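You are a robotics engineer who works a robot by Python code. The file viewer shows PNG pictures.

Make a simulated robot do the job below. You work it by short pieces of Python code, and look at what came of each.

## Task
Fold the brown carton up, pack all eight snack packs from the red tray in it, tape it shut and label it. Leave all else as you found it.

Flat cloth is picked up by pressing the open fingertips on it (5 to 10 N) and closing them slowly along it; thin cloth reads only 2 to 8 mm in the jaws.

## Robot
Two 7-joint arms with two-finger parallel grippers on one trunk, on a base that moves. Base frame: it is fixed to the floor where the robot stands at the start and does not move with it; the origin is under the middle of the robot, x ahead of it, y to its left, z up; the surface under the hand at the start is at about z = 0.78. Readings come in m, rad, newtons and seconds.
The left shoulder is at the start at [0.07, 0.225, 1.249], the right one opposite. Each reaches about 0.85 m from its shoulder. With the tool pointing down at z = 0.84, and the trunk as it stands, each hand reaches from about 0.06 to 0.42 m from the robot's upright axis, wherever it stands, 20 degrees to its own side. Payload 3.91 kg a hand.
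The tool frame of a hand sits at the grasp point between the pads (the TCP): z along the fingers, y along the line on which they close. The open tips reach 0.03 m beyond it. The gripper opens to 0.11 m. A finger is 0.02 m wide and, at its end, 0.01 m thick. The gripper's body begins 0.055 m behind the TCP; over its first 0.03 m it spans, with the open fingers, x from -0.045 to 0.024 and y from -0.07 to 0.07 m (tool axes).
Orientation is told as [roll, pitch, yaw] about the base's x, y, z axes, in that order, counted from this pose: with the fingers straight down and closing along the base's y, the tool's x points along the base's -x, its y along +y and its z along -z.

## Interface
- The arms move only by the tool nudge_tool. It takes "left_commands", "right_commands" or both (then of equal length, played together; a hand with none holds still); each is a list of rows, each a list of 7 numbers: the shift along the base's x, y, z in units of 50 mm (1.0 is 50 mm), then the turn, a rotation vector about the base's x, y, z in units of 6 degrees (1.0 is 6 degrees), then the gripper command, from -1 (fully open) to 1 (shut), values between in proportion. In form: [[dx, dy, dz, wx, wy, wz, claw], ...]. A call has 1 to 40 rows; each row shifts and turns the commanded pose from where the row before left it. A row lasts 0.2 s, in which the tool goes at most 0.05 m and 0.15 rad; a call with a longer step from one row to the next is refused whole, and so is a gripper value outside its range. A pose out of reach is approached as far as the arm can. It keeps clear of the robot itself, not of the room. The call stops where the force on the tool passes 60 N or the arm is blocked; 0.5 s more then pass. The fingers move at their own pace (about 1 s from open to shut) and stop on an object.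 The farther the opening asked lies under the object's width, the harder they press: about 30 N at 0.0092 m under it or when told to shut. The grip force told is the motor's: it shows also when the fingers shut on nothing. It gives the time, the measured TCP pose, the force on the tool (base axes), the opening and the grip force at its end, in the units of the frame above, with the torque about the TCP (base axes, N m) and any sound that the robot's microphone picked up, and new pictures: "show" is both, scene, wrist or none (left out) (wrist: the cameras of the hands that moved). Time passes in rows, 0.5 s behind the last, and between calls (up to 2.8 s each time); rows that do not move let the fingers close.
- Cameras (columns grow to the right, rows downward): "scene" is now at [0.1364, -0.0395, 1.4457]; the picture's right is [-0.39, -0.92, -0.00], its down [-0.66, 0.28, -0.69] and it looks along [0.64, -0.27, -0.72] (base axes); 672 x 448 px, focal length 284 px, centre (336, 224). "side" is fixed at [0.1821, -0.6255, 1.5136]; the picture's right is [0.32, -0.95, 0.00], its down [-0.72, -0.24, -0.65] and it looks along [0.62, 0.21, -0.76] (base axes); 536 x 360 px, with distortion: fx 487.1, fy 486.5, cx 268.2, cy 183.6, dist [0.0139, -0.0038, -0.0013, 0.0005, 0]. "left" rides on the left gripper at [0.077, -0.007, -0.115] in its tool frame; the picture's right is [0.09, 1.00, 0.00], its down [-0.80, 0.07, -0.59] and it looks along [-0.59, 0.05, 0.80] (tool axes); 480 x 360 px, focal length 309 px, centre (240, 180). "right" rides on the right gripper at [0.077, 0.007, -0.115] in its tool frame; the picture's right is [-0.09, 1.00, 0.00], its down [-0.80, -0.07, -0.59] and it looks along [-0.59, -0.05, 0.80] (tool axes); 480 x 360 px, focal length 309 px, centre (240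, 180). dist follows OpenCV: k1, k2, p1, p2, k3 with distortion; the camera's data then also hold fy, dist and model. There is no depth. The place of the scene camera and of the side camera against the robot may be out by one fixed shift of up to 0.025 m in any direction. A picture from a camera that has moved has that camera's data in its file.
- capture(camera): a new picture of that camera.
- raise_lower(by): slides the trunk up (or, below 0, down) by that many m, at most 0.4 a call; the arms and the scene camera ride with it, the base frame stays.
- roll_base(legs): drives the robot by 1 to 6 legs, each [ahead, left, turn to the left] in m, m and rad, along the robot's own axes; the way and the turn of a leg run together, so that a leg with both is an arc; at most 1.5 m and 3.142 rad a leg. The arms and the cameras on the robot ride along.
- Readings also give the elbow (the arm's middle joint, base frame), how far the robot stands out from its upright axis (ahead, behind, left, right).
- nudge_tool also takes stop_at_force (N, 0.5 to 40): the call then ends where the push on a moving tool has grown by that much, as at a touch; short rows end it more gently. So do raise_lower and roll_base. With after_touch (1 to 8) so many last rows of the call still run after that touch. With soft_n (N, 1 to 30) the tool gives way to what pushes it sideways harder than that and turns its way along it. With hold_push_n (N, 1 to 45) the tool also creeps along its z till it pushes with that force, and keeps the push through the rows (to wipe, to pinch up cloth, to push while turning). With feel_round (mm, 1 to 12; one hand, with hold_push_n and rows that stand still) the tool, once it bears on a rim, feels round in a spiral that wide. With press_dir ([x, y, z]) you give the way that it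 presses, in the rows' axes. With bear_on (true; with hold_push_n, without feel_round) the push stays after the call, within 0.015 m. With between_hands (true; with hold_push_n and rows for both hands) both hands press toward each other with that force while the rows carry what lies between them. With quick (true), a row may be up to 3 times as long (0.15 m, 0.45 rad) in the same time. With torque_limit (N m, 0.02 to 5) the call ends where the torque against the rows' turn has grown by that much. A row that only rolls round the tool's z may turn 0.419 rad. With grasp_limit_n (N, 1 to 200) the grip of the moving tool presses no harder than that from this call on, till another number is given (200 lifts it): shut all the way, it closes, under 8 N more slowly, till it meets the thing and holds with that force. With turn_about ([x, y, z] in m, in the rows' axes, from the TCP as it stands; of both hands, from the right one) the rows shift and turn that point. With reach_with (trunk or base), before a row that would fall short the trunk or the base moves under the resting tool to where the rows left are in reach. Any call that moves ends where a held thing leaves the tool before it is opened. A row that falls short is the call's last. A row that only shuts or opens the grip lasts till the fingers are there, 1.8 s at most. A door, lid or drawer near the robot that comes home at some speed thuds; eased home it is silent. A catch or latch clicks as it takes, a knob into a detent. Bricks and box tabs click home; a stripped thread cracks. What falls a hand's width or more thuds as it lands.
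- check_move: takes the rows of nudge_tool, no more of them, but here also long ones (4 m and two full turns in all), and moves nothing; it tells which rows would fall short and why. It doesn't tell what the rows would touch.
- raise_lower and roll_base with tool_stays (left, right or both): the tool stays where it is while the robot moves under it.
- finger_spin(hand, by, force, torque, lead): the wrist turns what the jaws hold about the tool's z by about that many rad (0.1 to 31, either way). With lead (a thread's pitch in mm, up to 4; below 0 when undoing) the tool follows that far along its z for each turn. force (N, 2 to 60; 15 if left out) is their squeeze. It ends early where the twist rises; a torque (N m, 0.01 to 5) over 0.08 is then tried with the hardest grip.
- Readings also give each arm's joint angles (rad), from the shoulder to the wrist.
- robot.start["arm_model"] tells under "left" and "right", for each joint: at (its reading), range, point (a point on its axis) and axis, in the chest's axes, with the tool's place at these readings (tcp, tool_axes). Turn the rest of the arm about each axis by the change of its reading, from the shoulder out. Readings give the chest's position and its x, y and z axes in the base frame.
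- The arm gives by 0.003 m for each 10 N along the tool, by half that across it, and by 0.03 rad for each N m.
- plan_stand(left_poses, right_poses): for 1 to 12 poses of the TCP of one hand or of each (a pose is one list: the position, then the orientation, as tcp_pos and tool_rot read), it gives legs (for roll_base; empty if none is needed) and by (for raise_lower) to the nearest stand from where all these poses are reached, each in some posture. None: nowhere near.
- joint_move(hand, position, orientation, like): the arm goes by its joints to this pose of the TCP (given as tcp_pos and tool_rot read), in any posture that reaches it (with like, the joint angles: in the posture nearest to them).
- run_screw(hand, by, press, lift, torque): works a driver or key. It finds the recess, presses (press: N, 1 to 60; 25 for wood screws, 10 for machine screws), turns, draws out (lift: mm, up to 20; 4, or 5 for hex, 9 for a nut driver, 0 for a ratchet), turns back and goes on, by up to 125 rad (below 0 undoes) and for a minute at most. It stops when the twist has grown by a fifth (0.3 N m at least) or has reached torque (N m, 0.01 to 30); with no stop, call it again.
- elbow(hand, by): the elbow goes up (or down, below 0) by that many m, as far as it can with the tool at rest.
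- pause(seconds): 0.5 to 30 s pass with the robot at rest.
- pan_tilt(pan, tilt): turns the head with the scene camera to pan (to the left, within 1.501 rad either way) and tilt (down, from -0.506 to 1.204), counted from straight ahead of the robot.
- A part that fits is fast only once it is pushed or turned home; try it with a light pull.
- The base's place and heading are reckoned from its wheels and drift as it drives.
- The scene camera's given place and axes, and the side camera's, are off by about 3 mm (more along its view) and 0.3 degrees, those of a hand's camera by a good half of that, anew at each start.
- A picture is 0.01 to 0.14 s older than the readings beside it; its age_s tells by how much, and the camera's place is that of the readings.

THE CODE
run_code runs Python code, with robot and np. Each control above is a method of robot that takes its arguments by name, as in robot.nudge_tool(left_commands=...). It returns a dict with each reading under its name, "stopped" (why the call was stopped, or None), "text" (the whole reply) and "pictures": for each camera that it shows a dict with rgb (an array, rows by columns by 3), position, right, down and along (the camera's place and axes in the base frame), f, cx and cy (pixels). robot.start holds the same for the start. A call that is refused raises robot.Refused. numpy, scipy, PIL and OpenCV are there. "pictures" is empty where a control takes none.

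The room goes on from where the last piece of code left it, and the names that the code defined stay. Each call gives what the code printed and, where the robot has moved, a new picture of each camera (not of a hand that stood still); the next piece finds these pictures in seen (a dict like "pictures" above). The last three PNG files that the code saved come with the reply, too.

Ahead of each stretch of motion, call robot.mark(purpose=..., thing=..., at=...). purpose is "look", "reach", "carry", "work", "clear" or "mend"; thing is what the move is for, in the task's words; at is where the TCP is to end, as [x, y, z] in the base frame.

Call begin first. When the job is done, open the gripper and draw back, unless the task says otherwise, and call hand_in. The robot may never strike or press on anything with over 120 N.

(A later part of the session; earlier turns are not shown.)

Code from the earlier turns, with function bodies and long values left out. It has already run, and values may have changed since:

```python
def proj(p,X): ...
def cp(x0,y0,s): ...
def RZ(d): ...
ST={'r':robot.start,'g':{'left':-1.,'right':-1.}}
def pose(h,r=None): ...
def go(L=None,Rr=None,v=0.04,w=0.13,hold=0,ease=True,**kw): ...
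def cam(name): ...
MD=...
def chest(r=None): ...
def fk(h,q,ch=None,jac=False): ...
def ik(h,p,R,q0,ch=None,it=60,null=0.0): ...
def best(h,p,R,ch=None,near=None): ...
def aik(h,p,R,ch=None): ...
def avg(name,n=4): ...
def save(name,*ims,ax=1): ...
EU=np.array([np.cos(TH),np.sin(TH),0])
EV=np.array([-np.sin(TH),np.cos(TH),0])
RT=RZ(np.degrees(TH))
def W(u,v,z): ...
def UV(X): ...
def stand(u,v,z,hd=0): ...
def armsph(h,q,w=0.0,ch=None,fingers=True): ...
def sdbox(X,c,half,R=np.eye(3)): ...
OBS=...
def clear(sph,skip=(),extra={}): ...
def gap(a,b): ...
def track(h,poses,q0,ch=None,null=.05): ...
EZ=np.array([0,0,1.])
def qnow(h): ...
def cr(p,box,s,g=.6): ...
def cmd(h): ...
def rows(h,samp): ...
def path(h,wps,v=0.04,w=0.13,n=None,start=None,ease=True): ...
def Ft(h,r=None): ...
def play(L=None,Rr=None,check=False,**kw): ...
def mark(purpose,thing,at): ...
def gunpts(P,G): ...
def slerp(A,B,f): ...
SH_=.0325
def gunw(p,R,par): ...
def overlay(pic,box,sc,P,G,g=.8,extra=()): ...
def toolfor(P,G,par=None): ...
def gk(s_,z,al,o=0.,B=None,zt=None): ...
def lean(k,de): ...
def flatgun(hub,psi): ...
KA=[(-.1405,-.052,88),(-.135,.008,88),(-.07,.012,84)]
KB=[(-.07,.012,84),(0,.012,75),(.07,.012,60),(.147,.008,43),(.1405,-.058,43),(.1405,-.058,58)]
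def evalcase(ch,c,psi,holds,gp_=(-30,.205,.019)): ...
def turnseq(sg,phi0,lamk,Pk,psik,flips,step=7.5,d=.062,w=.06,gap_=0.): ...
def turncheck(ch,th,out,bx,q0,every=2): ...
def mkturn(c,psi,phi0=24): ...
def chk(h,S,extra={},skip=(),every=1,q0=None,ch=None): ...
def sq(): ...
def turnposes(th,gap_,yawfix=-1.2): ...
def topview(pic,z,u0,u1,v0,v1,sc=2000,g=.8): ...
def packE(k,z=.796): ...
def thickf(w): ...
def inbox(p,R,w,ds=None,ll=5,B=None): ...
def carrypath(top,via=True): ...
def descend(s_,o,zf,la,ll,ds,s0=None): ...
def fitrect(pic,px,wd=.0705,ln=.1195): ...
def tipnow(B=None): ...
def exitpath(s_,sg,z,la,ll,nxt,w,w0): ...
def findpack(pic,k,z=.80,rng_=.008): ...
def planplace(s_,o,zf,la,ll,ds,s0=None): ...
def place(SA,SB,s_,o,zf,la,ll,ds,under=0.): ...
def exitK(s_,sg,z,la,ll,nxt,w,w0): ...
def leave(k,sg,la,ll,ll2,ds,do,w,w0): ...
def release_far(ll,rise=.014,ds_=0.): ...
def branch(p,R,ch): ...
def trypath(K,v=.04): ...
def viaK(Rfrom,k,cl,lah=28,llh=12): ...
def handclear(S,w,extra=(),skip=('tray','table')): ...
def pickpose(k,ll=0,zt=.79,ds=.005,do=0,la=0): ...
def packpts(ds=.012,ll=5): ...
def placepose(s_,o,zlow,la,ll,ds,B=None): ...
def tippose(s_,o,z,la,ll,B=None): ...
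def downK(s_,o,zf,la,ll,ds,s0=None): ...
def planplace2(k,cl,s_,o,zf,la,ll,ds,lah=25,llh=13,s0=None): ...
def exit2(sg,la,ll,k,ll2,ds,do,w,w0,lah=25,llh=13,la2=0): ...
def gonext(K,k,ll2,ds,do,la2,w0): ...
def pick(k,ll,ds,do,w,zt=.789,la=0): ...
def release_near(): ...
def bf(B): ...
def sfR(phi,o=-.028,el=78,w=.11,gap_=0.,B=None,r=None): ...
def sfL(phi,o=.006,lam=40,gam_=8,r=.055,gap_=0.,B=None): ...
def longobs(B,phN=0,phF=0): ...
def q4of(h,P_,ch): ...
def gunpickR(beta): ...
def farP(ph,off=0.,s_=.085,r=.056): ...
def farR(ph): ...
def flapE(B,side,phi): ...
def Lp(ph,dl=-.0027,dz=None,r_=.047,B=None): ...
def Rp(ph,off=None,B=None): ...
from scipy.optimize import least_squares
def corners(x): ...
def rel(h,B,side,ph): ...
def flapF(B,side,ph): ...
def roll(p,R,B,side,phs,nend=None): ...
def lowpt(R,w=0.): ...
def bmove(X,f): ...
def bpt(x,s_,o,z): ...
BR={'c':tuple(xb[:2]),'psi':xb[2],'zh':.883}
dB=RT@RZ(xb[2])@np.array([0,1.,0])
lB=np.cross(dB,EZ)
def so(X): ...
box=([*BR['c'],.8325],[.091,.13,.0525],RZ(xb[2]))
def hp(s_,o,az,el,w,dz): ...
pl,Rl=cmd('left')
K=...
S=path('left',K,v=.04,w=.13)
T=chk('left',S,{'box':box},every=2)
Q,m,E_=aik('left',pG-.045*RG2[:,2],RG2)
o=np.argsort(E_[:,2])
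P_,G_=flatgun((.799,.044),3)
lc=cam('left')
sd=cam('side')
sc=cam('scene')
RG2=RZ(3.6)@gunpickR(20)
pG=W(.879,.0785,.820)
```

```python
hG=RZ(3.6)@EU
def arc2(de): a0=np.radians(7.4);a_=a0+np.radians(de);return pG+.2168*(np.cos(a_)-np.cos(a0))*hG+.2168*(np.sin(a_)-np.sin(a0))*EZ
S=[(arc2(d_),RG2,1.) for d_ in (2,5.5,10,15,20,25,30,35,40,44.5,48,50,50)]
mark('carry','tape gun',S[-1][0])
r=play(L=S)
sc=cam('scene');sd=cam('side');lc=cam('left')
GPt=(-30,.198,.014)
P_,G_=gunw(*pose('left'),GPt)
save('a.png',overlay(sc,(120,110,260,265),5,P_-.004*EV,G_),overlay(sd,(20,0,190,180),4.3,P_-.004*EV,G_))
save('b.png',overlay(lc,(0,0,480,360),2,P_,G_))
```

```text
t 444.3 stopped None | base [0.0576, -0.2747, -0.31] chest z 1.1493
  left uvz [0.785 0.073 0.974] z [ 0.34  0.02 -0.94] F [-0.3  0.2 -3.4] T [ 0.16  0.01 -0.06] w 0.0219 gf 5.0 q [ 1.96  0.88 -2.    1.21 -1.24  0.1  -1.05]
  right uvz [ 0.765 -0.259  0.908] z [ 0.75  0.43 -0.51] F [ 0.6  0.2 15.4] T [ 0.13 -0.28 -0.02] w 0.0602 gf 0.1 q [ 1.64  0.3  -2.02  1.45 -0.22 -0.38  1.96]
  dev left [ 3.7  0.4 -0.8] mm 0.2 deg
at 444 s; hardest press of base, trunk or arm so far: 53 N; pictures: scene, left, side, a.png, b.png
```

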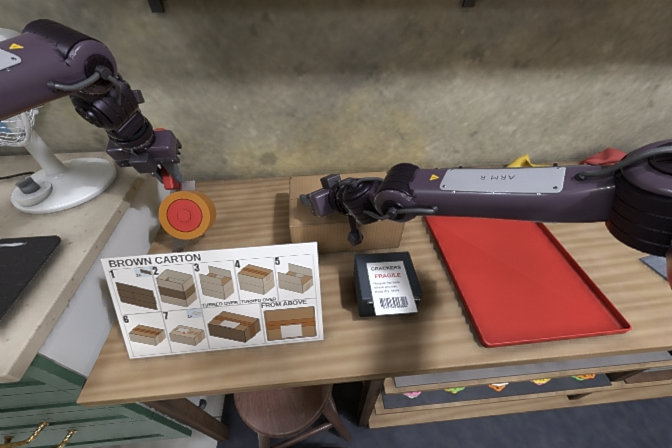

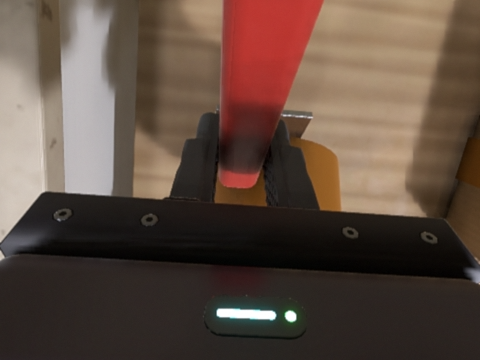

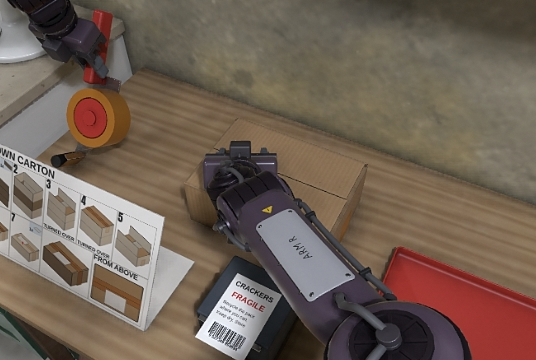

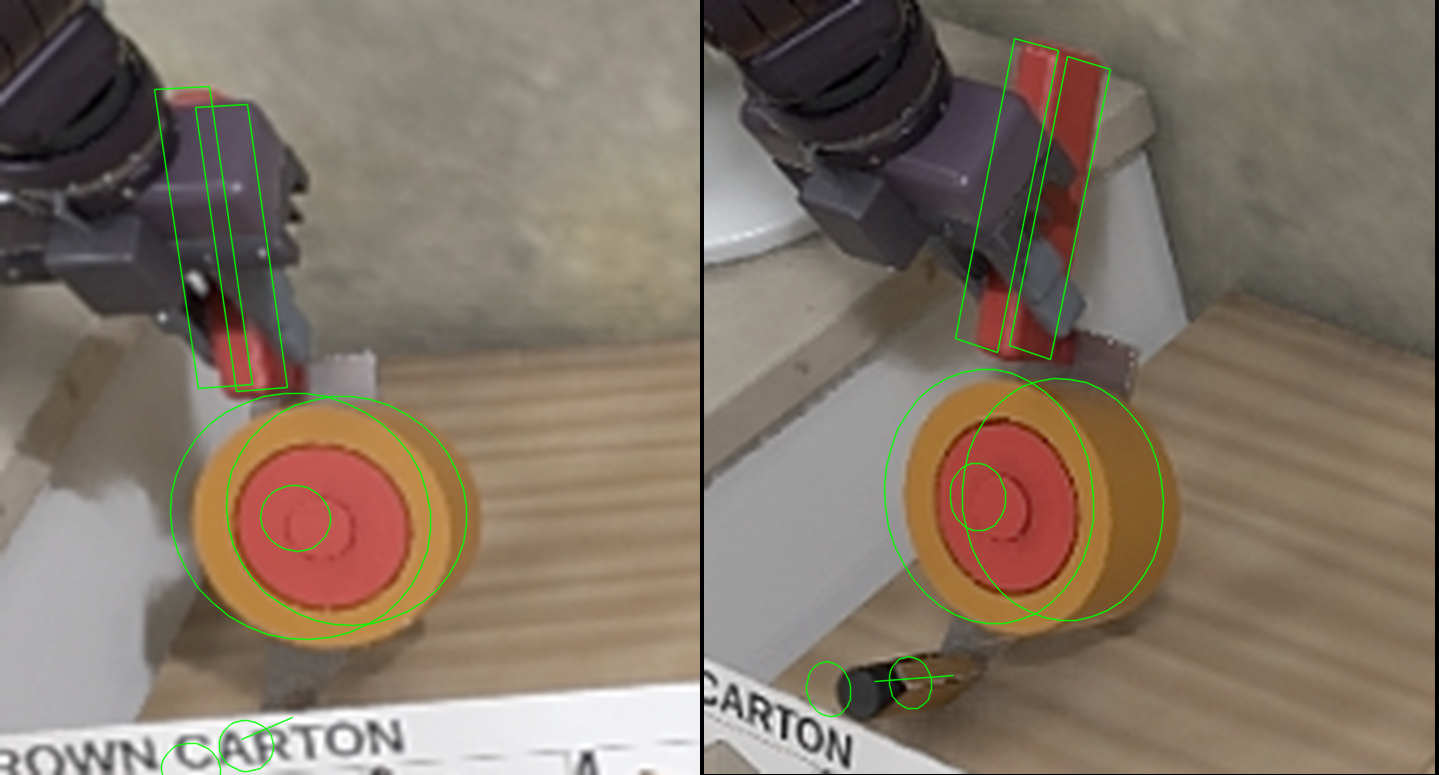

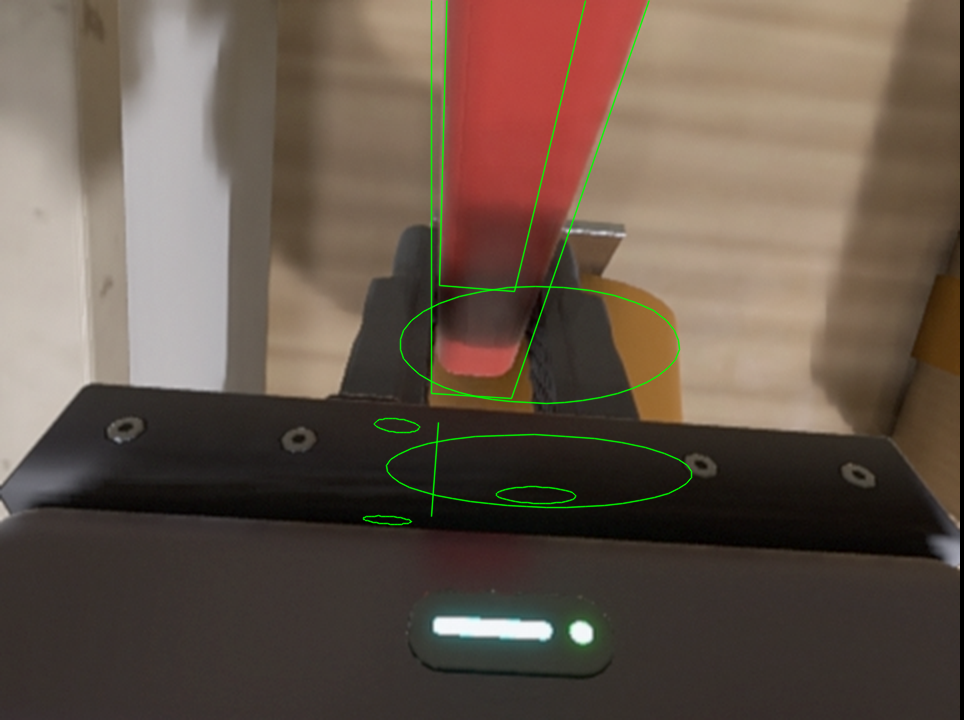

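```python
sc=avg('scene');sd=avg('side');lc=avg('left',2)
save('a.png',cr(sc,(130,120,240,250),7,.8),cr(sd,(35,0,145,180),5,.8))
```

```text
at 444 s; hardest press of base, trunk or arm so far: 53 N; pictures: a.png
```

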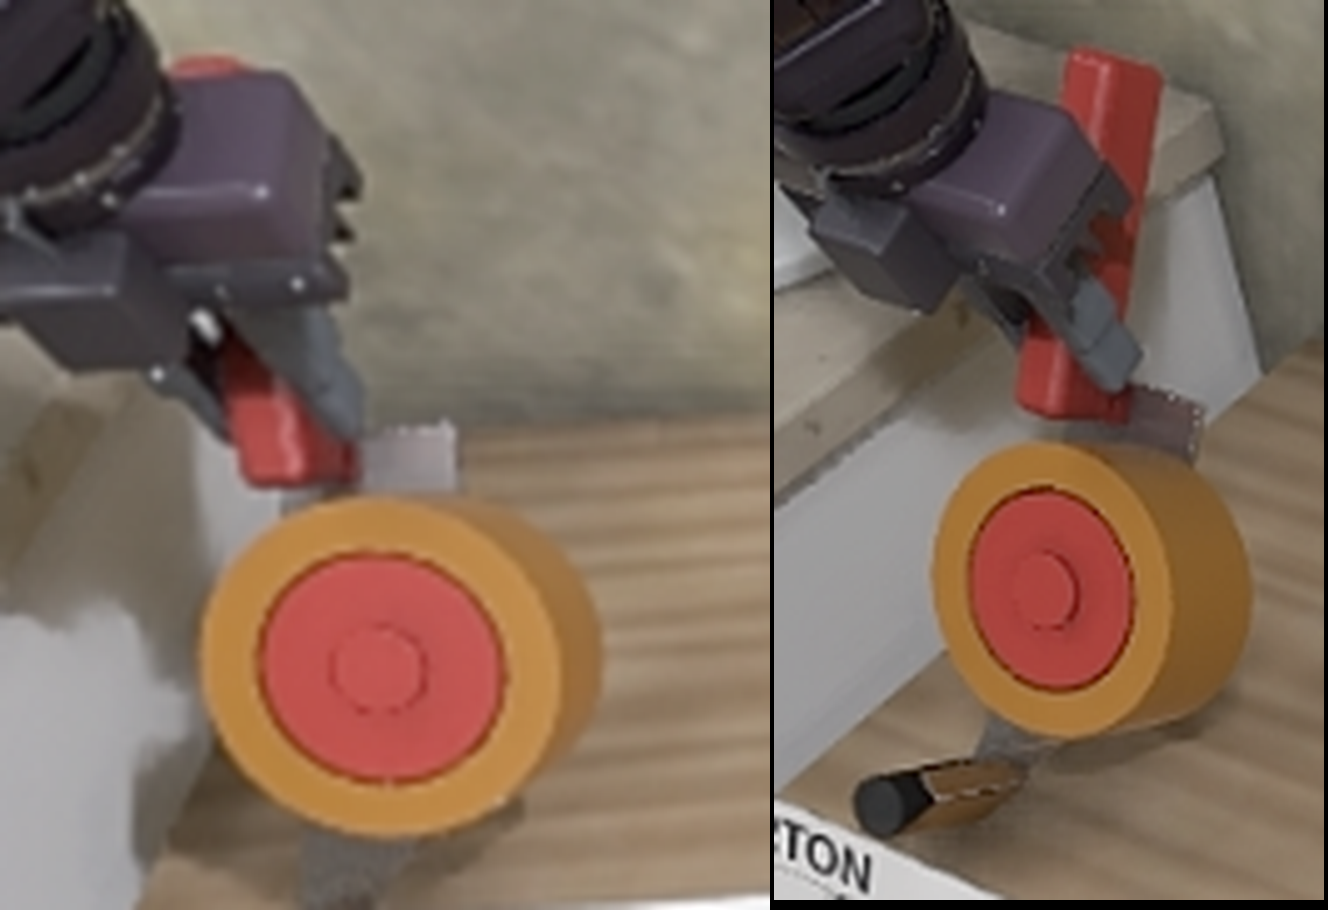

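```python
a=cp(130,120,7);b=cp(35,0,5)
pl,Rl=pose('left')
def fitgun(ob,fo,pl,Rl,x0=(-30,.2,.015,0,-.004,0)):
    def f(x):
        off=W(*x[3:6]);P,G=gunw(pl+off,Rl,x[:3])
        return np.concatenate([np.array(proj(p,P+G@np.array(k)))-uv for p,k,uv in ob]+[np.array(proj(p,pl+off+Rl@np.array(k)))-uv for p,k,uv in fo]+[(np.array(x[3:6])-[0,-.004,0])/.004])
    s=least_squares(f,x0,x_scale=[10,.01,.01,.01,.01,.01]);print(s.x.round(4).tolist(),s.fun.round(1));return s.x
ob=[(sc,(.1045,.0595,.031),a(378,667)),(sd,(.1045,.0595,.031),b(1045-774,590)),(sd,(0,0,.026),b(879-774,805)),(sd,(.286,SH_,.016),b(1090-774,52)),(sd,(.165,SH_,.016),b(1040-774,408)),(sc,(.165,SH_,.016),a(275,480))]
fo=[(sd,(0,.019,.03),b(1131-774,374))]
xg=fitgun(ob,fo,pl,Rl)
P_,G_=gunw(pl+W(*xg[3:]),Rl,xg[:3])
print('roller',UV(P_),'handle elev',np.degrees(np.arcsin(G_[2,0])))
save('a.png',overlay(sc,(120,110,260,265),5,P_,G_),overlay(sd,(20,0,190,180),4.3,P_,G_))
save('b.png',overlay(lc,(0,0,480,360),2,*gunw(pl,Rl,xg[:3])))
```

```text
[-33.7219, 0.1993, 0.0168, 0.0001, -0.0087, -0.0005] [-0.6 -1.  -0.4 -0.2  0.9  0.5  0.1  2.5 -0.6 -0.6 -0.7 -1.6 -0.  -0.1  0.  -1.2 -0.1]
roller [0.678 0.09  0.803] handle elev 53.66061216351838
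at 444 s; hardest press of base, trunk or arm so far: 53 N; pictures: a.png, b.png
```

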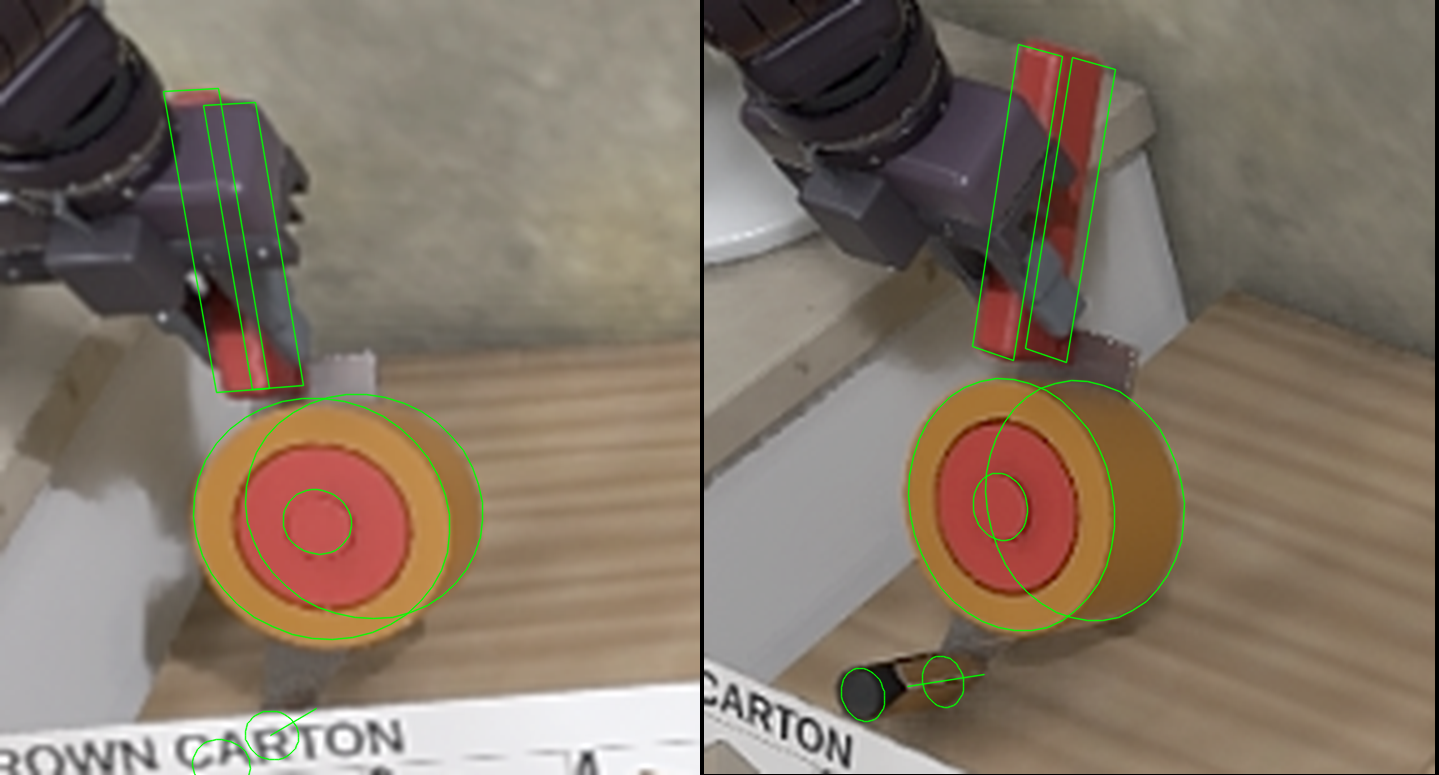

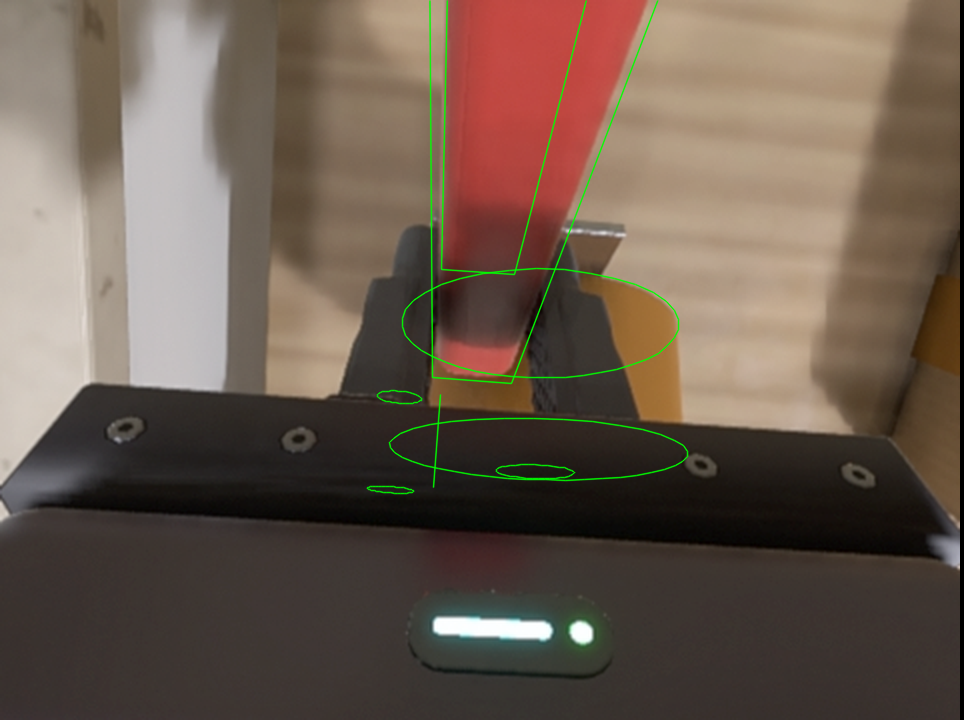

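```python
for gp_ in ((-33.5,.2,.017),(-30,.2,.017),(-27,.2,.017)):
    for st in ((.11,-.26,1.15,-13),(.11,-.26,1.15,-16),(.11,-.275,1.16,-16),(.11,-.26,1.19,-16),(.11,-.26,1.15,-19)):
        ev=evalcase(stand(*st),BR['c'],BR['psi'],[(28,32,0,.07,0)],gp_=gp_)
        print(gp_,st,ev if not ev or not ev[0] else (ev[0][0][0],ev[0][0][-1],ev[1]))
```

```text
(-33.5, 0.2, 0.017) (0.11, -0.26, 1.15, -13) None
(-33.5, 0.2, 0.017) (0.11, -0.26, 1.15, -16) (0.044, array([ 0.74, -0.07, -0.73,  1.27, -0.5 , -0.74,  0.63]), 0.034)
(-33.5, 0.2, 0.017) (0.11, -0.275, 1.16, -16) (0.044, array([ 0.76, -0.08, -0.8 ,  1.24, -0.45, -0.71,  0.67]), 0.034)
(-33.5, 0.2, 0.017) (0.11, -0.26, 1.19, -16) (0.044, array([ 0.71, -0.06, -0.79,  1.22, -0.42, -0.65,  0.6 ]), 0.034)
(-33.5, 0.2, 0.017) (0.11, -0.26, 1.15, -19) (0.044, array([ 0.86, -0.07, -0.9 ,  1.2 , -0.51, -0.64,  0.8 ]), 0.034)
(-30, 0.2, 0.017) (0.11, -0.26, 1.15, -13) None
(-30, 0.2, 0.017) (0.11, -0.26, 1.15, -16) (0.044, array([ 0.74, -0.07, -0.73,  1.27, -0.5 , -0.74,  0.63]), 0.034)
(-30, 0.2, 0.017) (0.11, -0.275, 1.16, -16) (0.044, array([ 0.76, -0.08, -0.8 ,  1.24, -0.45, -0.71,  0.67]), 0.034)
(-30, 0.2, 0.017) (0.11, -0.26, 1.19, -16) (0.044, array([ 0.71, -0.06, -0.79,  1.22, -0.42, -0.65,  0.6 ]), 0.034)
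(-30, 0.2, 0.017) (0.11, -0.26, 1.15, -19) (0.042, array([ 0.86, -0.07, -0.9 ,  1.2 , -0.51, -0.64,  0.8 ]), 0.034)
(-27, 0.2, 0.017) (0.11, -0.26, 1.15, -13) (0.04, array([ 0.72, -0.01, -0.71,  1.34, -0.5 , -0.75,  0.67]), 0.034)
(-27, 0.2, 0.017) (0.11, -0.26, 1.15, -16) (0.04, array([ 0.74, -0.07, -0.73,  1.27, -0.5 , -0.74,  0.63]), 0.034)
(-27, 0.2, 0.017) (0.11, -0.275, 1.16, -16) (0.04, array([ 0.76, -0.08, -0.8 ,  1.24, -0.45, -0.71,  0.67]), 0.034)
(-27, 0.2, 0.017) (0.11, -0.26, 1.19, -16) (0.04, array([ 0.71, -0.06, -0.79,  1.22, -0.42, -0.65,  0.6 ]), 0.034)
(-27, 0.2, 0.017) (0.11, -0.26, 1.15, -19) (0.037, array([ 0.86, -0.07, -0.9 ,  1.2 , -0.51, -0.64,  0.8 ]), 0.034)
at 444 s; hardest press of base, trunk or arm so far: 53 N; pictures: none, as the robot has not moved
```

```python
GP=np.array([-33.5,.2,.017])
BX={'c':(BR['c'][0],BR['c'][1]+.005),'psi':BR['psi'],'zh':.883};ZT=.8845;dS=dB.copy();lS=lB.copy()
ch=stand(.11,-.265,1.15,-16.5)
pr,Rr_=pose('right')
Q,m,E_=aik('right',pr,Rr_,ch);k=(Q[:,2]<0.3)&(m>.02);Q,m,E_=Q[k],m[k],E_[k];o=np.argsort(E_[:,2]);o=o[np.linspace(0,len(o)-1,9).astype(int)]
qtr=ik('right',pr,Rr_,qnow('right'),ch)[0];print('tracked right',qtr.round(2),UV(fk('right',qtr,ch)[2][3]))
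RS=[armsph('right',Q[i],.06,ch) for i in o]
for i,sp in zip(o,RS): print('R',Q[i].round(2),UV(E_[i]),clear(sp))
for key in KA+KB[1:]:
    P_,G_=gk(*key);p,R=toolfor(P_,G_);Ql,ml,El=aik('left',p,R,ch);gp=gunpts(P_,G_)
    print(key,'TCP',UV(p),'n',len(ml))
    if not len(ml): continue
    ol=np.argsort(El[:,2]);ol=ol[np.linspace(0,len(ol)-1,6).astype(int)]
    for j in ol:
        sp=armsph('left',Ql[j],.022,ch)
        print('   ',Ql[j].round(2),round(ml[j],2),UV(El[j]),clear(sp,skip=('gun','gun2','handle')),[round(min(gap(sp,r_),gap(gp,r_)),3) for r_ in RS[::2]] if key[0]<-.06 else '')
```

```text
tracked right [ 1.6   0.05 -1.97  1.27 -0.24 -0.3   1.93] [ 0.402 -0.584  1.149]
R [ 0.76 -0.07 -0.79  1.25 -0.46 -0.69  0.67] [ 0.33  -0.531  0.942] (0.015, 'disp')
R [ 0.83 -0.02 -0.89  1.25 -0.47 -0.64  0.8 ] [ 0.34  -0.548  0.956] (0.015, 'disp')
R [ 0.95  0.05 -1.06  1.25 -0.47 -0.58  1.  ] [ 0.354 -0.57   0.982] (0.015, 'disp')
R [ 1.08  0.09 -1.24  1.25 -0.45 -0.5   1.2 ] [ 0.368 -0.586  1.013] (0.015, 'disp')
R [ 1.22  0.11 -1.44  1.26 -0.42 -0.44  1.4 ] [ 0.38  -0.597  1.048] (0.015, 'disp')
R [ 1.32  0.12 -1.57  1.26 -0.38 -0.4   1.53] [ 0.387 -0.599  1.073] (0.015, 'disp')
R [ 1.48  0.09 -1.8   1.27 -0.31 -0.33  1.76] [ 0.397 -0.595  1.116] (0.015, 'disp')
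R [ 1.64  0.03 -2.04  1.28 -0.22 -0.28  2.  ] [ 0.403 -0.578  1.161] (0.015, 'disp')
R [ 1.77 -0.05 -2.23  1.28 -0.13 -0.26  2.2 ] [ 0.405 -0.556  1.194] (0.015, 'disp')
(-0.1405, -0.052, 88) TCP [ 0.77  -0.482  1.034] n 54
    [ 1.1  -0.09 -1.05  1.16  0.85 -1.5  -2.73] 0.01 [ 0.485 -0.19   1.021] (0.071, 'card') [-0.012, -0.023, -0.035, -0.051, -0.058]
    [ 1.11  0.01 -1.01  1.27  0.19 -1.54 -2.13] 0.11 [ 0.499 -0.162  1.024] (0.06, 'card') [0.006, -0.006, -0.023, -0.034, -0.041]
    [ 1.18  0.01 -0.92  1.23 -0.58 -1.53 -1.47] 0.11 [ 0.507 -0.162  1.044] (0.066, 'card') [0.023, 0.023, 0.014, 0.001, -0.009]
    [ 1.34 -0.02 -0.99  1.07 -1.14 -1.4  -0.88] 0.08 [ 0.515 -0.177  1.089] (0.099, 'card') [0.042, 0.029, 0.02, 0.021, 0.015]
    [ 1.57 -0.04 -1.33  0.98 -1.34 -1.07 -0.48] 0.06 [ 0.518 -0.187  1.152] (0.155, 'card') [0.042, 0.029, 0.02, 0.021, 0.015]
    [ 1.81 -0.09 -1.77  0.99 -1.31 -0.65 -0.2 ] 0.01 [ 0.504 -0.199  1.215] (0.181, 'disp') [0.042, 0.029, 0.02, 0.021, 0.015]
(-0.135, 0.008, 88) TCP [ 0.77  -0.477  1.094] n 58
    [ 1.18 -0.02 -0.92  1.28  0.16 -1.62 -2.2 ] 0.08 [ 0.505 -0.17   1.045] (0.069, 'card') [0.036, 0.036, 0.019, 0.007, -0.002]
    [ 1.19 -0.01 -0.84  1.28 -0.25 -1.62 -1.87] 0.09 [ 0.506 -0.169  1.048] (0.07, 'card') [0.043, 0.043, 0.035, 0.023, 0.014]
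    [ 1.23 -0.04 -0.77  1.21 -0.73 -1.61 -1.46] 0.06 [ 0.508 -0.177  1.062] (0.08, 'card') [0.055, 0.055, 0.054, 0.041, 0.031]
    [ 1.43 -0.08 -0.86  0.99 -1.35 -1.44 -0.8 ] 0.02 [ 0.514 -0.194  1.12 ] (0.127, 'card') [0.074, 0.074, 0.059, 0.053, 0.045]
    [ 1.67 -0.06 -1.25  0.93 -1.46 -1.04 -0.47] 0.01 [ 0.514 -0.191  1.182] (0.132, 'shelf') [0.074, 0.074, 0.059, 0.053, 0.045]
    [ 1.95 -0.1  -1.79  0.99 -1.35 -0.51 -0.2 ] 0.0 [ 0.493 -0.196  1.254] (0.132, 'shelf') [0.074, 0.074, 0.059, 0.053, 0.045]
(-0.07, 0.012, 84) TCP [ 0.768 -0.398  1.099] n 52
    [ 1.01  0.15 -0.67  1.59 -0.28 -1.66 -1.93] 0.25 [ 0.5   -0.115  1.003] (0.044, 'card') [0.034, 0.034, 0.034, 0.034, 0.034]
    [ 1.03  0.1  -0.57  1.54 -0.71 -1.66 -1.6 ] 0.2 [ 0.5   -0.128  1.008] (0.047, 'card') [0.034, 0.034, 0.034, 0.034, 0.034]
    [ 1.07  0.17 -0.9   1.56  0.61 -1.66 -2.6 ] 0.27 [ 0.508 -0.113  1.017] (0.045, 'card') [0.034, 0.034, 0.021, 0.008, -0.0]
    [ 1.13  0.14 -1.    1.48  1.03 -1.68 -2.93] 0.07 [ 0.512 -0.126  1.031] (0.052, 'card') [0.033, 0.027, 0.009, -0.001, -0.012]
    [ 2.11  0.18 -1.94  1.42 -1.28 -0.42  0.  ] 0.19 [ 0.499 -0.11   1.296] (0.127, 'shelf') [0.034, 0.034, 0.034, 0.034, 0.034]
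    [ 2.47 -0.1  -2.48  1.51 -0.87 -0.02  0.33] 0.0 [ 0.418 -0.167  1.371] (0.127, 'shelf') [0.034, 0.034, 0.034, 0.034, 0.034]
(0, 0.012, 75) TCP [ 0.765 -0.296  1.098] n 54
    [ 0.73  0.21 -0.32  1.89 -0.32 -1.6  -2.07] 0.31 [ 0.458 -0.076  0.941] (0.048, 'card') 
    [ 0.74  0.26 -0.45  1.89  0.15 -1.6  -2.4 ] 0.36 [ 0.462 -0.064  0.945] (0.046, 'card') 
    [ 0.8   0.29 -0.58  1.87  0.61 -1.61 -2.73] 0.27 [ 0.472 -0.06   0.957] (0.043, 'card') 
    [ 1.01  0.33 -0.86  1.73  1.47 -1.71  2.93] 0.0 [ 0.505 -0.064  1.005] (0.038, 'card') 
    [ 2.12  0.62 -1.88  1.79 -1.19 -0.54 -0.02] 0.27 [0.498 0.019 1.275] (0.129, 'shelf') 
    [ 2.55  0.33 -2.48  1.85 -0.8  -0.26  0.27] 0.09 [ 0.432 -0.039  1.378] (0.129, 'shelf') 
(0.07, 0.012, 60) TCP [ 0.762 -0.174  1.086] n 39
    [ 0.52 -0.07  0.04  2.08  0.67 -1.51  3.  ] 0.0 [ 0.394 -0.138  0.899] (0.066, 'table') 
    [ 0.62 -0.   -0.07  2.01  1.28 -1.54  2.53] 0.1 [ 0.423 -0.127  0.916] (0.07, 'card') 
    [ 0.86  0.95 -0.38  2.01 -1.27 -0.8  -0.6 ] 0.2 [0.451 0.118 1.045] (0.086, 'counter') 
    [ 1.56  1.22 -1.28  2.05 -0.99 -0.6  -0.39] 0.47 [0.434 0.16  1.152] (0.127, 'card') 
    [-0.69  2.03  0.81  2.07 -0.74 -0.47 -0.19] 0.44 [0.413 0.153 1.252] (0.127, 'card') 
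    [-0.3   2.53  0.18  2.1  -0.31 -0.34  0.13] 0.04 [0.377 0.066 1.378] (0.127, 'card') 
(0.147, 0.008, 43) TCP [ 0.758 -0.045  1.053] n 40
    [ 0.33  0.49  0.61  1.97 -1.4  -0.67 -1.13] 0.07 [0.379 0.045 0.908] (0.076, 'table') 
    [ 0.04  0.9   0.48  2.03 -1.02 -0.43 -0.93] 0.45 [0.333 0.153 0.969] (0.035, 'counter') 
    [ 2.72  1.87 -2.51  2.06 -0.65 -0.27 -0.72] 0.05 [0.307 0.212 1.072] (0.077, 'fan') 
    [ 0.23  1.99 -0.49  2.09 -0.03 -0.16 -0.33] 0.43 [0.312 0.198 1.262] (0.077, 'fan') 
    [ 2.43 -0.01  2.27  2.01  1.18 -0.52  0.4 ] 0.09 [ 0.442 -0.116  1.367] (0.076, 'fan') 
    [ 2.71  0.31  2.5   2.05  0.83 -0.33  0.2 ] 0.07 [ 0.397 -0.008  1.397] (0.077, 'fan') 
(0.1405, -0.058, 43) TCP [ 0.758 -0.052  0.987] n 46
    [ 0.25  0.24  0.7   1.95 -1.28 -0.74 -1.47] 0.18 [ 0.346 -0.016  0.872] (0.043, 'card') 
    [ 0.03  0.56  0.52  1.99 -1.01 -0.54 -1.28] 0.46 [0.313 0.083 0.9  ] (0.048, 'card') 
    [-0.34  1.12  0.41  2.04 -0.54 -0.32 -0.93] 0.48 [0.295 0.198 1.025] (0.048, 'card') 
    [ 0.    1.89 -0.46  2.05  0.12 -0.24 -0.47] 0.46 [0.339 0.2   1.233] (0.048, 'card') 
    [ 2.26  0.06  2.34  1.97  1.2  -0.67  0.31] 0.16 [ 0.479 -0.108  1.327] (0.048, 'card') 
    [ 2.51  0.39  2.57  2.01  0.9  -0.47  0.09] 0.0 [ 0.444 -0.001  1.358] (0.048, 'card') 
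(0.1405, -0.058, 58) TCP [ 0.759 -0.097  1.013] n 39
    [ 0.39  0.17  0.55  2.01 -1.36 -1.08 -1.53] 0.11 [ 0.38  -0.049  0.883] (0.052, 'table') 
    [ 0.32  0.35  0.44  2.03 -1.27 -0.97 -1.4 ] 0.19 [0.373 0.007 0.889] (0.06, 'table') 
    [ 0.22  0.68  0.28  2.05 -1.1  -0.8  -1.19] 0.37 [0.362 0.096 0.929] (0.041, 'counter') 
    [ 0.15  1.18  0.04  2.08 -0.8  -0.6  -0.89] 0.43 [0.355 0.185 1.038] (0.069, 'card') 
    [-0.33  1.78  0.2   2.11 -0.39 -0.45 -0.53] 0.41 [0.362 0.198 1.205] (0.069, 'card') 
    [ 2.51 -0.1   2.55  2.09  0.71 -0.56  0.4 ] 0.0 [ 0.417 -0.143  1.38 ] (0.069, 'card')
at 444 s; hardest press of base, trunk or arm so far: 53 N; pictures: none, as the robot has not moved
```

```python
print(MD['left']['rg'].round(2).tolist())
def mapS(S,ch):
    c0_,C0=chest();c1_,C1=ch;M=C0@C1.T
    return [(c0_+M@(x_[0]-c1_),M@x_[1],x_[2]) for x_ in S]
def gl(s_,z,al,o=0.,de=0.): return (*toolfor(*lean(gk(s_,z,al,o),de)),1.)
CK=[(.30,.02,88,.05,4),(.15,.035,88,.075,8),(0,.035,88,.075,8),(-.12,.03,88,.06,8),(-.16,.0,88,.02,3),(-.158,-.052,88,0,0)]
RK=[(-.1365,-.052,88),(-.1365,-.005,88),(-.125,.006,87),(-.07,.006,84)]
for st in ((.11,-.265,1.15,-16.5),(.11,-.29,1.15,-16.5),(.11,-.265,1.15,-20),(.11,-.29,1.15,-20),(.11,-.265,1.2,-18)):
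    ch=stand(*st)
    SL=mapS([gl(*k) for k in CK+RK],ch);SR=mapS([(pr,Rr_,ST['g']['right'])],ch)*len(SL)
    t=robot.check_move(left_commands=rows('left',SL),right_commands=rows('right',SR))['text']
    print(st,t[:700]);print()
```

```text
[[-1.15, 2.97], [-0.4, 2.57], [-2.57, 2.57], [0.03, 2.51], [-1.47, 1.47], [-2.01, 2.01], [-3.0, 3.0]]
(0.11, -0.265, 1.15, -16.5) every row is in reach

(0.11, -0.29, 1.15, -16.5) every row is in reach

(0.11, -0.265, 1.15, -20) every row is in reach

(0.11, -0.29, 1.15, -20) every row is in reach

(0.11, -0.265, 1.2, -18) every row is in reach
at 444 s; hardest press of base, trunk or arm so far: 53 N; pictures: scene, side
```

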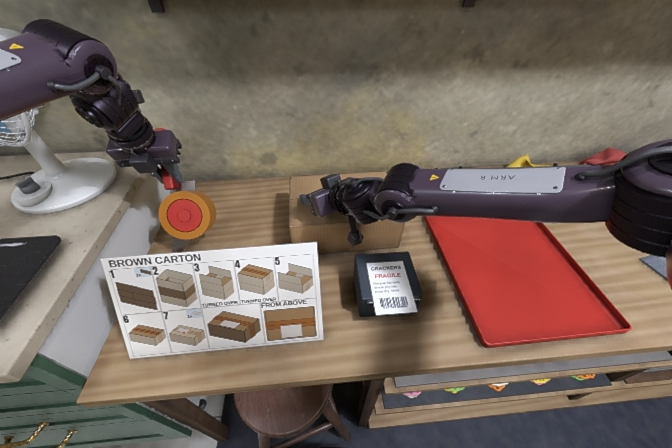

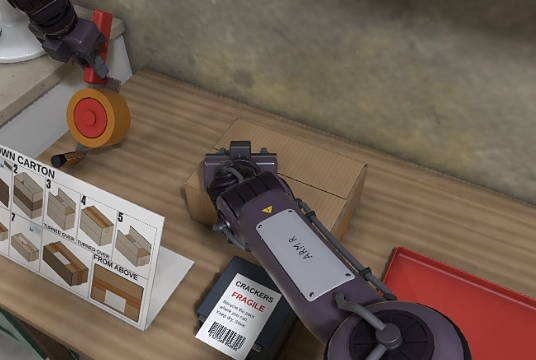

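```python
for st in ((.107,-.26,1.149,-7.4),(.11,-.265,1.15,-11),(.11,-.265,1.15,-14)):
    ch=stand(*st)
    SL=mapS([gl(*k) for k in CK+RK],ch);SR=mapS([(pr,Rr_,ST['g']['right'])],ch)*len(SL)
    t=robot.check_move(left_commands=rows('left',SL),right_commands=rows('right',SR))['text']
    print(st,t[:400]);print()
ch=stand(.11,-.275,1.15,-17.5)
Q,m,E_=aik('right',pr,Rr_,ch);k=(Q[:,2]<0.3)&(m>-.0);Q,m,E_=Q[k],m[k],E_[k]
RS=[]
for z_ in (.97,1.02,1.08,1.14):
    i=np.argmin(abs(E_[:,2]-z_));RS.append(armsph('right',Q[i],.06,ch));print(Q[i].round(2),UV(E_[i]))
S=path('left',[(*gl(*k)[:2],0.) for k in CK[1:]+RK],start=gl(*CK[0]),v=.04)
q0=best('left',*gl(*CK[0])[:2],ch=ch,near=qnow('left'))[0];print(q0.round(2))
T=track('left',[x_[:2] for x_ in S],q0,ch)
box=([*BR['c'],.8325],[.091,.13,.0525],RZ(BR['psi']))
for x_,(q,e) in zip(S,T):
    P_,G_=gunw(x_[0],x_[1],GP);gp=gunpts(P_,G_);sp=armsph('left',q,.022,ch)
    print(UV(x_[0]),UV(P_),q.round(2),round(e,3),clear(sp,('gun','gun2','handle')),clear(gp,('gun','gun2','handle'),{'box':box}),[round(gap(sp,r_),3) for r_ in RS],[round(gap(gp,r_),3) for r_ in RS[::3]])
```

```text
(0.107, -0.26, 1.149, -7.4) left hand would fall short: row 5 (row 5: the arm would meet the robot's body; short by 0.014 m and 0.017 rad; another posture of the arm reaches the last pose; with reach_with the robot looks for a place from which the rows are in reach)

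(0.11, -0.265, 1.15, -11) every row is in reach

(0.11, -0.265, 1.15, -14) every row is in reach

[ 0.89 -0.04 -0.97  1.21 -0.46 -0.62  0.87] [ 0.345 -0.558  0.968]
[ 1.09  0.04 -1.26  1.21 -0.44 -0.5   1.2 ] [ 0.368 -0.587  1.015]
[ 1.37  0.06 -1.64  1.22 -0.36 -0.37  1.6 ] [ 0.39  -0.598  1.085]
[ 1.55  0.01 -1.9   1.23 -0.28 -0.31  1.87] [ 0.399 -0.588  1.134]
[ 2.37  1.41 -2.1   1.95 -0.99 -0.54 -0.88]
[ 0.796 -0.061  1.105] [ 0.828 -0.034  0.906] [ 2.36  1.35 -2.1   1.95 -1.   -0.55 -0.81] 0.0 (0.122, 'shelf') (0.099, 'box') [0.146, 0.146, 0.146, 0.146] [0.115, 0.115]
[ 0.8   -0.1    1.109] [ 0.836 -0.074  0.91 ] [ 2.33  1.21 -2.1   1.94 -1.01 -0.59 -0.68] 0.0 (0.12, 'shelf') (0.074, 'box') [0.129, 0.129, 0.129, 0.129] [0.089, 0.089]
[ 0.804 -0.14   1.112] [ 0.843 -0.113  0.914] [ 2.29  1.07 -2.08  1.91 -1.03 -0.62 -0.56] 0.0 (0.118, 'shelf') (0.058, 'box') [0.121, 0.121, 0.121, 0.121] [0.076, 0.076]
[ 0.808 -0.18   1.115] [ 0.851 -0.153  0.918] [ 2.26  0.93 -2.06  1.86 -1.06 -0.64 -0.45] 0.0 (0.117, 'shelf') (0.035, 'box') [0.115, 0.115, 0.115, 0.115] [0.07, 0.07]
[ 0.81  -0.219  1.116] [ 0.854 -0.193  0.919] [ 2.22  0.79 -2.04  1.8  -1.11 -0.64 -0.35] 0.0 (0.116, 'shelf') (0.02, 'box') [0.098, 0.098, 0.098, 0.098] [0.059, 0.059]
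[ 0.811 -0.259  1.116] [ 0.855 -0.233  0.919] [ 2.18  0.66 -2.01  1.72 -1.15 -0.63 -0.27] 0.0 (0.116, 'shelf') (0.02, 'box') [0.088, 0.088, 0.088, 0.088] [0.04, 0.04]
[ 0.812 -0.299  1.116] [ 0.856 -0.273  0.919] [ 2.15  0.53 -1.99  1.63 -1.19 -0.62 -0.21] 0.0 (0.116, 'shelf') (0.02, 'box') [0.086, 0.086, 0.086, 0.084] [0.025, 0.025]
[ 0.814 -0.339  1.116] [ 0.858 -0.313  0.919] [ 2.11  0.4  -1.97  1.52 -1.21 -0.6  -0.18] 0.0 (0.115, 'shelf') (0.02, 'box') [0.085, 0.085, 0.076, 0.069] [0.038, 0.038]
[ 0.81  -0.379  1.115] [ 0.854 -0.352  0.918] [ 2.08  0.27 -1.95  1.4  -1.24 -0.59 -0.15] 0.0 (0.118, 'shelf') (0.018, 'box') [0.081, 0.079, 0.065, 0.06] [0.057, 0.057]
[ 0.806 -0.419  1.113] [ 0.85  -0.392  0.916] [ 2.05  0.14 -1.93  1.27 -1.25 -0.58 -0.14] 0.0 (0.12, 'shelf') (0.016, 'box') [0.079, 0.077, 0.064, 0.06] [0.081, 0.081]
[ 0.802 -0.459  1.111] [ 0.846 -0.432  0.915] [ 2.02  0.   -1.93  1.12 -1.25 -0.56 -0.16] 0.0 (0.122, 'shelf') (0.015, 'box') [0.086, 0.082, 0.072, 0.066] [0.106, 0.106]
[ 0.787 -0.49   1.092] [ 0.818 -0.463  0.893] [ 1.98 -0.1  -1.91  1.   -1.28 -0.51 -0.16] 0.0 (0.137, 'shelf') (0.002, 'box') [0.082, 0.068, 0.06, 0.06] [0.117, 0.117]
[ 0.776 -0.501  1.06 ] [ 0.798 -0.474  0.86 ] [ 1.93 -0.14 -1.9   0.97 -1.28 -0.5  -0.14] 0.0 (0.165, 'shelf') (0.011, 'box') [0.06, 0.048, 0.044, 0.042] [0.128, 0.128]
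[ 0.771 -0.487  1.034] [ 0.787 -0.461  0.832] [ 1.9  -0.08 -1.91  1.07 -1.28 -0.52 -0.09] 0.0 (0.183, 'disp') (-0.003, 'box') [0.037, 0.026, 0.023, 0.022] [0.111, 0.111]
[ 0.77  -0.478  1.065] [ 0.787 -0.452  0.864] [ 1.95 -0.05 -1.88  1.09 -1.32 -0.49 -0.11] 0.0 (0.158, 'shelf') (-0.011, 'box') [0.056, 0.044, 0.036, 0.035] [0.104, 0.104]
[ 0.77  -0.458  1.092] [ 0.786 -0.436  0.89 ] [ 2.01  0.04 -1.85  1.19 -1.35 -0.48 -0.1 ] 0.0 (0.132, 'shelf') (-0.008, 'box') [0.063, 0.062, 0.051, 0.047] [0.08, 0.08]
[ 0.769 -0.418  1.093] [ 0.785 -0.402  0.89 ] [ 2.03  0.19 -1.84  1.38 -1.35 -0.51 -0.05] 0.0 (0.131, 'shelf') (-0.008, 'box') [0.051, 0.051, 0.051, 0.047] [0.05, 0.05]
[ 0.768 -0.398  1.093] [ 0.785 -0.386  0.89 ] [ 2.04  0.27 -1.84  1.46 -1.34 -0.52 -0.03] 0.0 (0.131, 'shelf') (-0.008, 'box') [0.05, 0.05, 0.05, 0.049] [0.036, 0.036]
at 444 s; hardest press of base, trunk or arm so far: 53 N; pictures: scene, side
```

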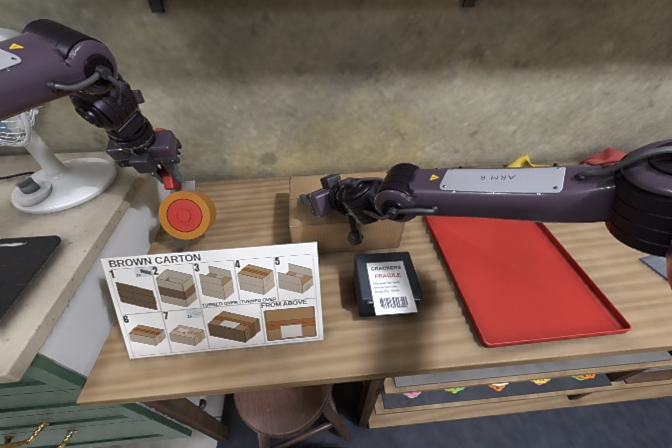

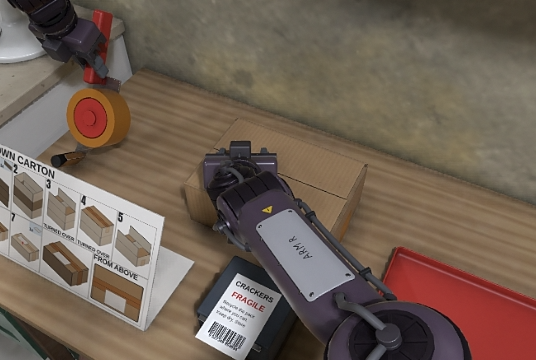

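```python
ch=stand(.11,-.268,1.149,-15)
tg=mapS([gl(.27,.02,88,.05,4)],ch)[0]
pl,Rl=cmd('left')
K=[(pl+.03*EZ,Rl,0.),(tg[0],tg[1],0.)]
S=[(pl,Rl,1.)]*3+path('left',K,v=.03,w=.11)
T=track('left',[x_[:2] for x_ in S],qnow('left'))
for x_,(q,e) in list(zip(S,T))[2:]:
    P_,G_=gunw(x_[0],x_[1],GP);gp=gunpts(P_,G_);sp=armsph('left',q,.022)
    print(UV(x_[0]),UV(P_),q.round(2),round(e,3),clear(sp,('gun','gun2','handle')),clear(gp,('gun','gun2','handle'),{'box':box}))
```

```text
[0.781 0.072 0.975] [0.674 0.098 0.804] [ 1.98  0.9  -2.    1.24 -1.25  0.1  -1.04] 0.0 (0.033, 'fan') (0.003, 'table')
[0.781 0.072 0.989] [0.674 0.098 0.818] [ 2.01  0.89 -1.99  1.23 -1.28  0.11 -1.05] 0.0 (0.033, 'fan') (0.017, 'table')
[0.78  0.07  1.011] [0.68  0.095 0.836] [ 2.05  0.92 -1.98  1.28 -1.29  0.08 -1.02] 0.0 (0.035, 'fan') (0.035, 'table')
[0.776 0.064 1.026] [0.695 0.09  0.841] [ 2.08  0.99 -1.96  1.42 -1.25 -0.02 -0.95] 0.0 (0.041, 'fan') (0.042, 'table')
[0.773 0.059 1.04 ] [0.711 0.084 0.848] [ 2.11  1.05 -1.94  1.53 -1.21 -0.12 -0.89] 0.0 (0.048, 'fan') (0.05, 'table')
[0.77  0.053 1.055] [0.727 0.079 0.858] [ 2.13  1.1  -1.94  1.64 -1.17 -0.22 -0.85] 0.0 (0.054, 'fan') (0.061, 'table')
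[0.767 0.047 1.069] [0.744 0.074 0.869] [ 2.15  1.15 -1.93  1.73 -1.14 -0.31 -0.81] 0.0 (0.061, 'fan') (0.074, 'table')
[0.764 0.042 1.084] [0.761 0.069 0.882] [ 2.16  1.19 -1.92  1.81 -1.09 -0.41 -0.78] 0.0 (0.067, 'fan') (0.088, 'table')
[0.761 0.036 1.098] [0.778 0.065 0.898] [ 2.17  1.22 -1.92  1.88 -1.05 -0.51 -0.76] 0.0 (0.074, 'fan') (0.097, 'fan')
[0.759 0.033 1.105] [0.786 0.063 0.906] [ 2.18  1.23 -1.92  1.92 -1.02 -0.57 -0.75] 0.0 (0.077, 'fan') (0.097, 'fan')
at 444 s; hardest press of base, trunk or arm so far: 53 N; pictures: none, as the robot has not moved
```

```python
mark('carry','tape gun',S[-1][0])
r=play(L=S[:3],grasp_limit_n=200)
if r['left_grip_force']>15:
    r=play(L=S[3:]+[S[-1]]*2)
sc=avg('scene');sd=avg('side');lc=avg('left',2)
P_,G_=gunw(pose('left')[0]-.006*EV,pose('left')[1],GP)
save('a.png',overlay(sc,(80,40,260,250),4,P_,G_),overlay(sd,(0,0,190,150),5,P_,G_))
save('b.png',overlay(lc,(0,0,480,360),2,*gunw(*pose('left'),GP)))
```

```text
t 445.0 stopped None | base [0.0576, -0.2747, -0.31] chest z 1.1493
  left uvz [0.785 0.072 0.974] z [ 0.34  0.03 -0.94] F [-0.1  0.4 -2.8] T [0.09 0.02 0.04] w 0.0218 gf 29.3 q [ 1.96  0.88 -2.    1.21 -1.24  0.1  -1.05]
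  right uvz [ 0.765 -0.259  0.908] z [ 0.75  0.43 -0.51] F [-0.1  0.  15.1] T [ 0.1  -0.29  0.02] w 0.0602 gf 0.1 q [ 1.64  0.3  -2.02  1.45 -0.22 -0.38  1.96]
  dev left [ 4.1  0.2 -0.7] mm 0.3 deg
t 447.7 stopped None | base [0.0576, -0.2747, -0.31] chest z 1.1494
  left uvz [0.761 0.034 1.105] z [ 0.86  0.12 -0.49] F [ 0.   0.1 -4. ] T [0.1  0.11 0.  ] w 0.0217 gf 30.0 q [ 2.16  1.23 -1.92  1.9  -1.   -0.56 -0.77]
  right uvz [ 0.765 -0.259  0.908] z [ 0.75  0.43 -0.51] F [-0.2 -0.2 15.3] T [ 0.11 -0.25  0.03] w 0.0602 gf 0.0 q [ 1.64  0.3  -2.01  1.45 -0.22 -0.38  1.96]
  dev left [ 2.1  0.9 -0.4] mm 0.2 deg
at 448 s; hardest press of base, trunk or arm so far: 53 N; pictures: scene, left, side, a.png, b.png
```

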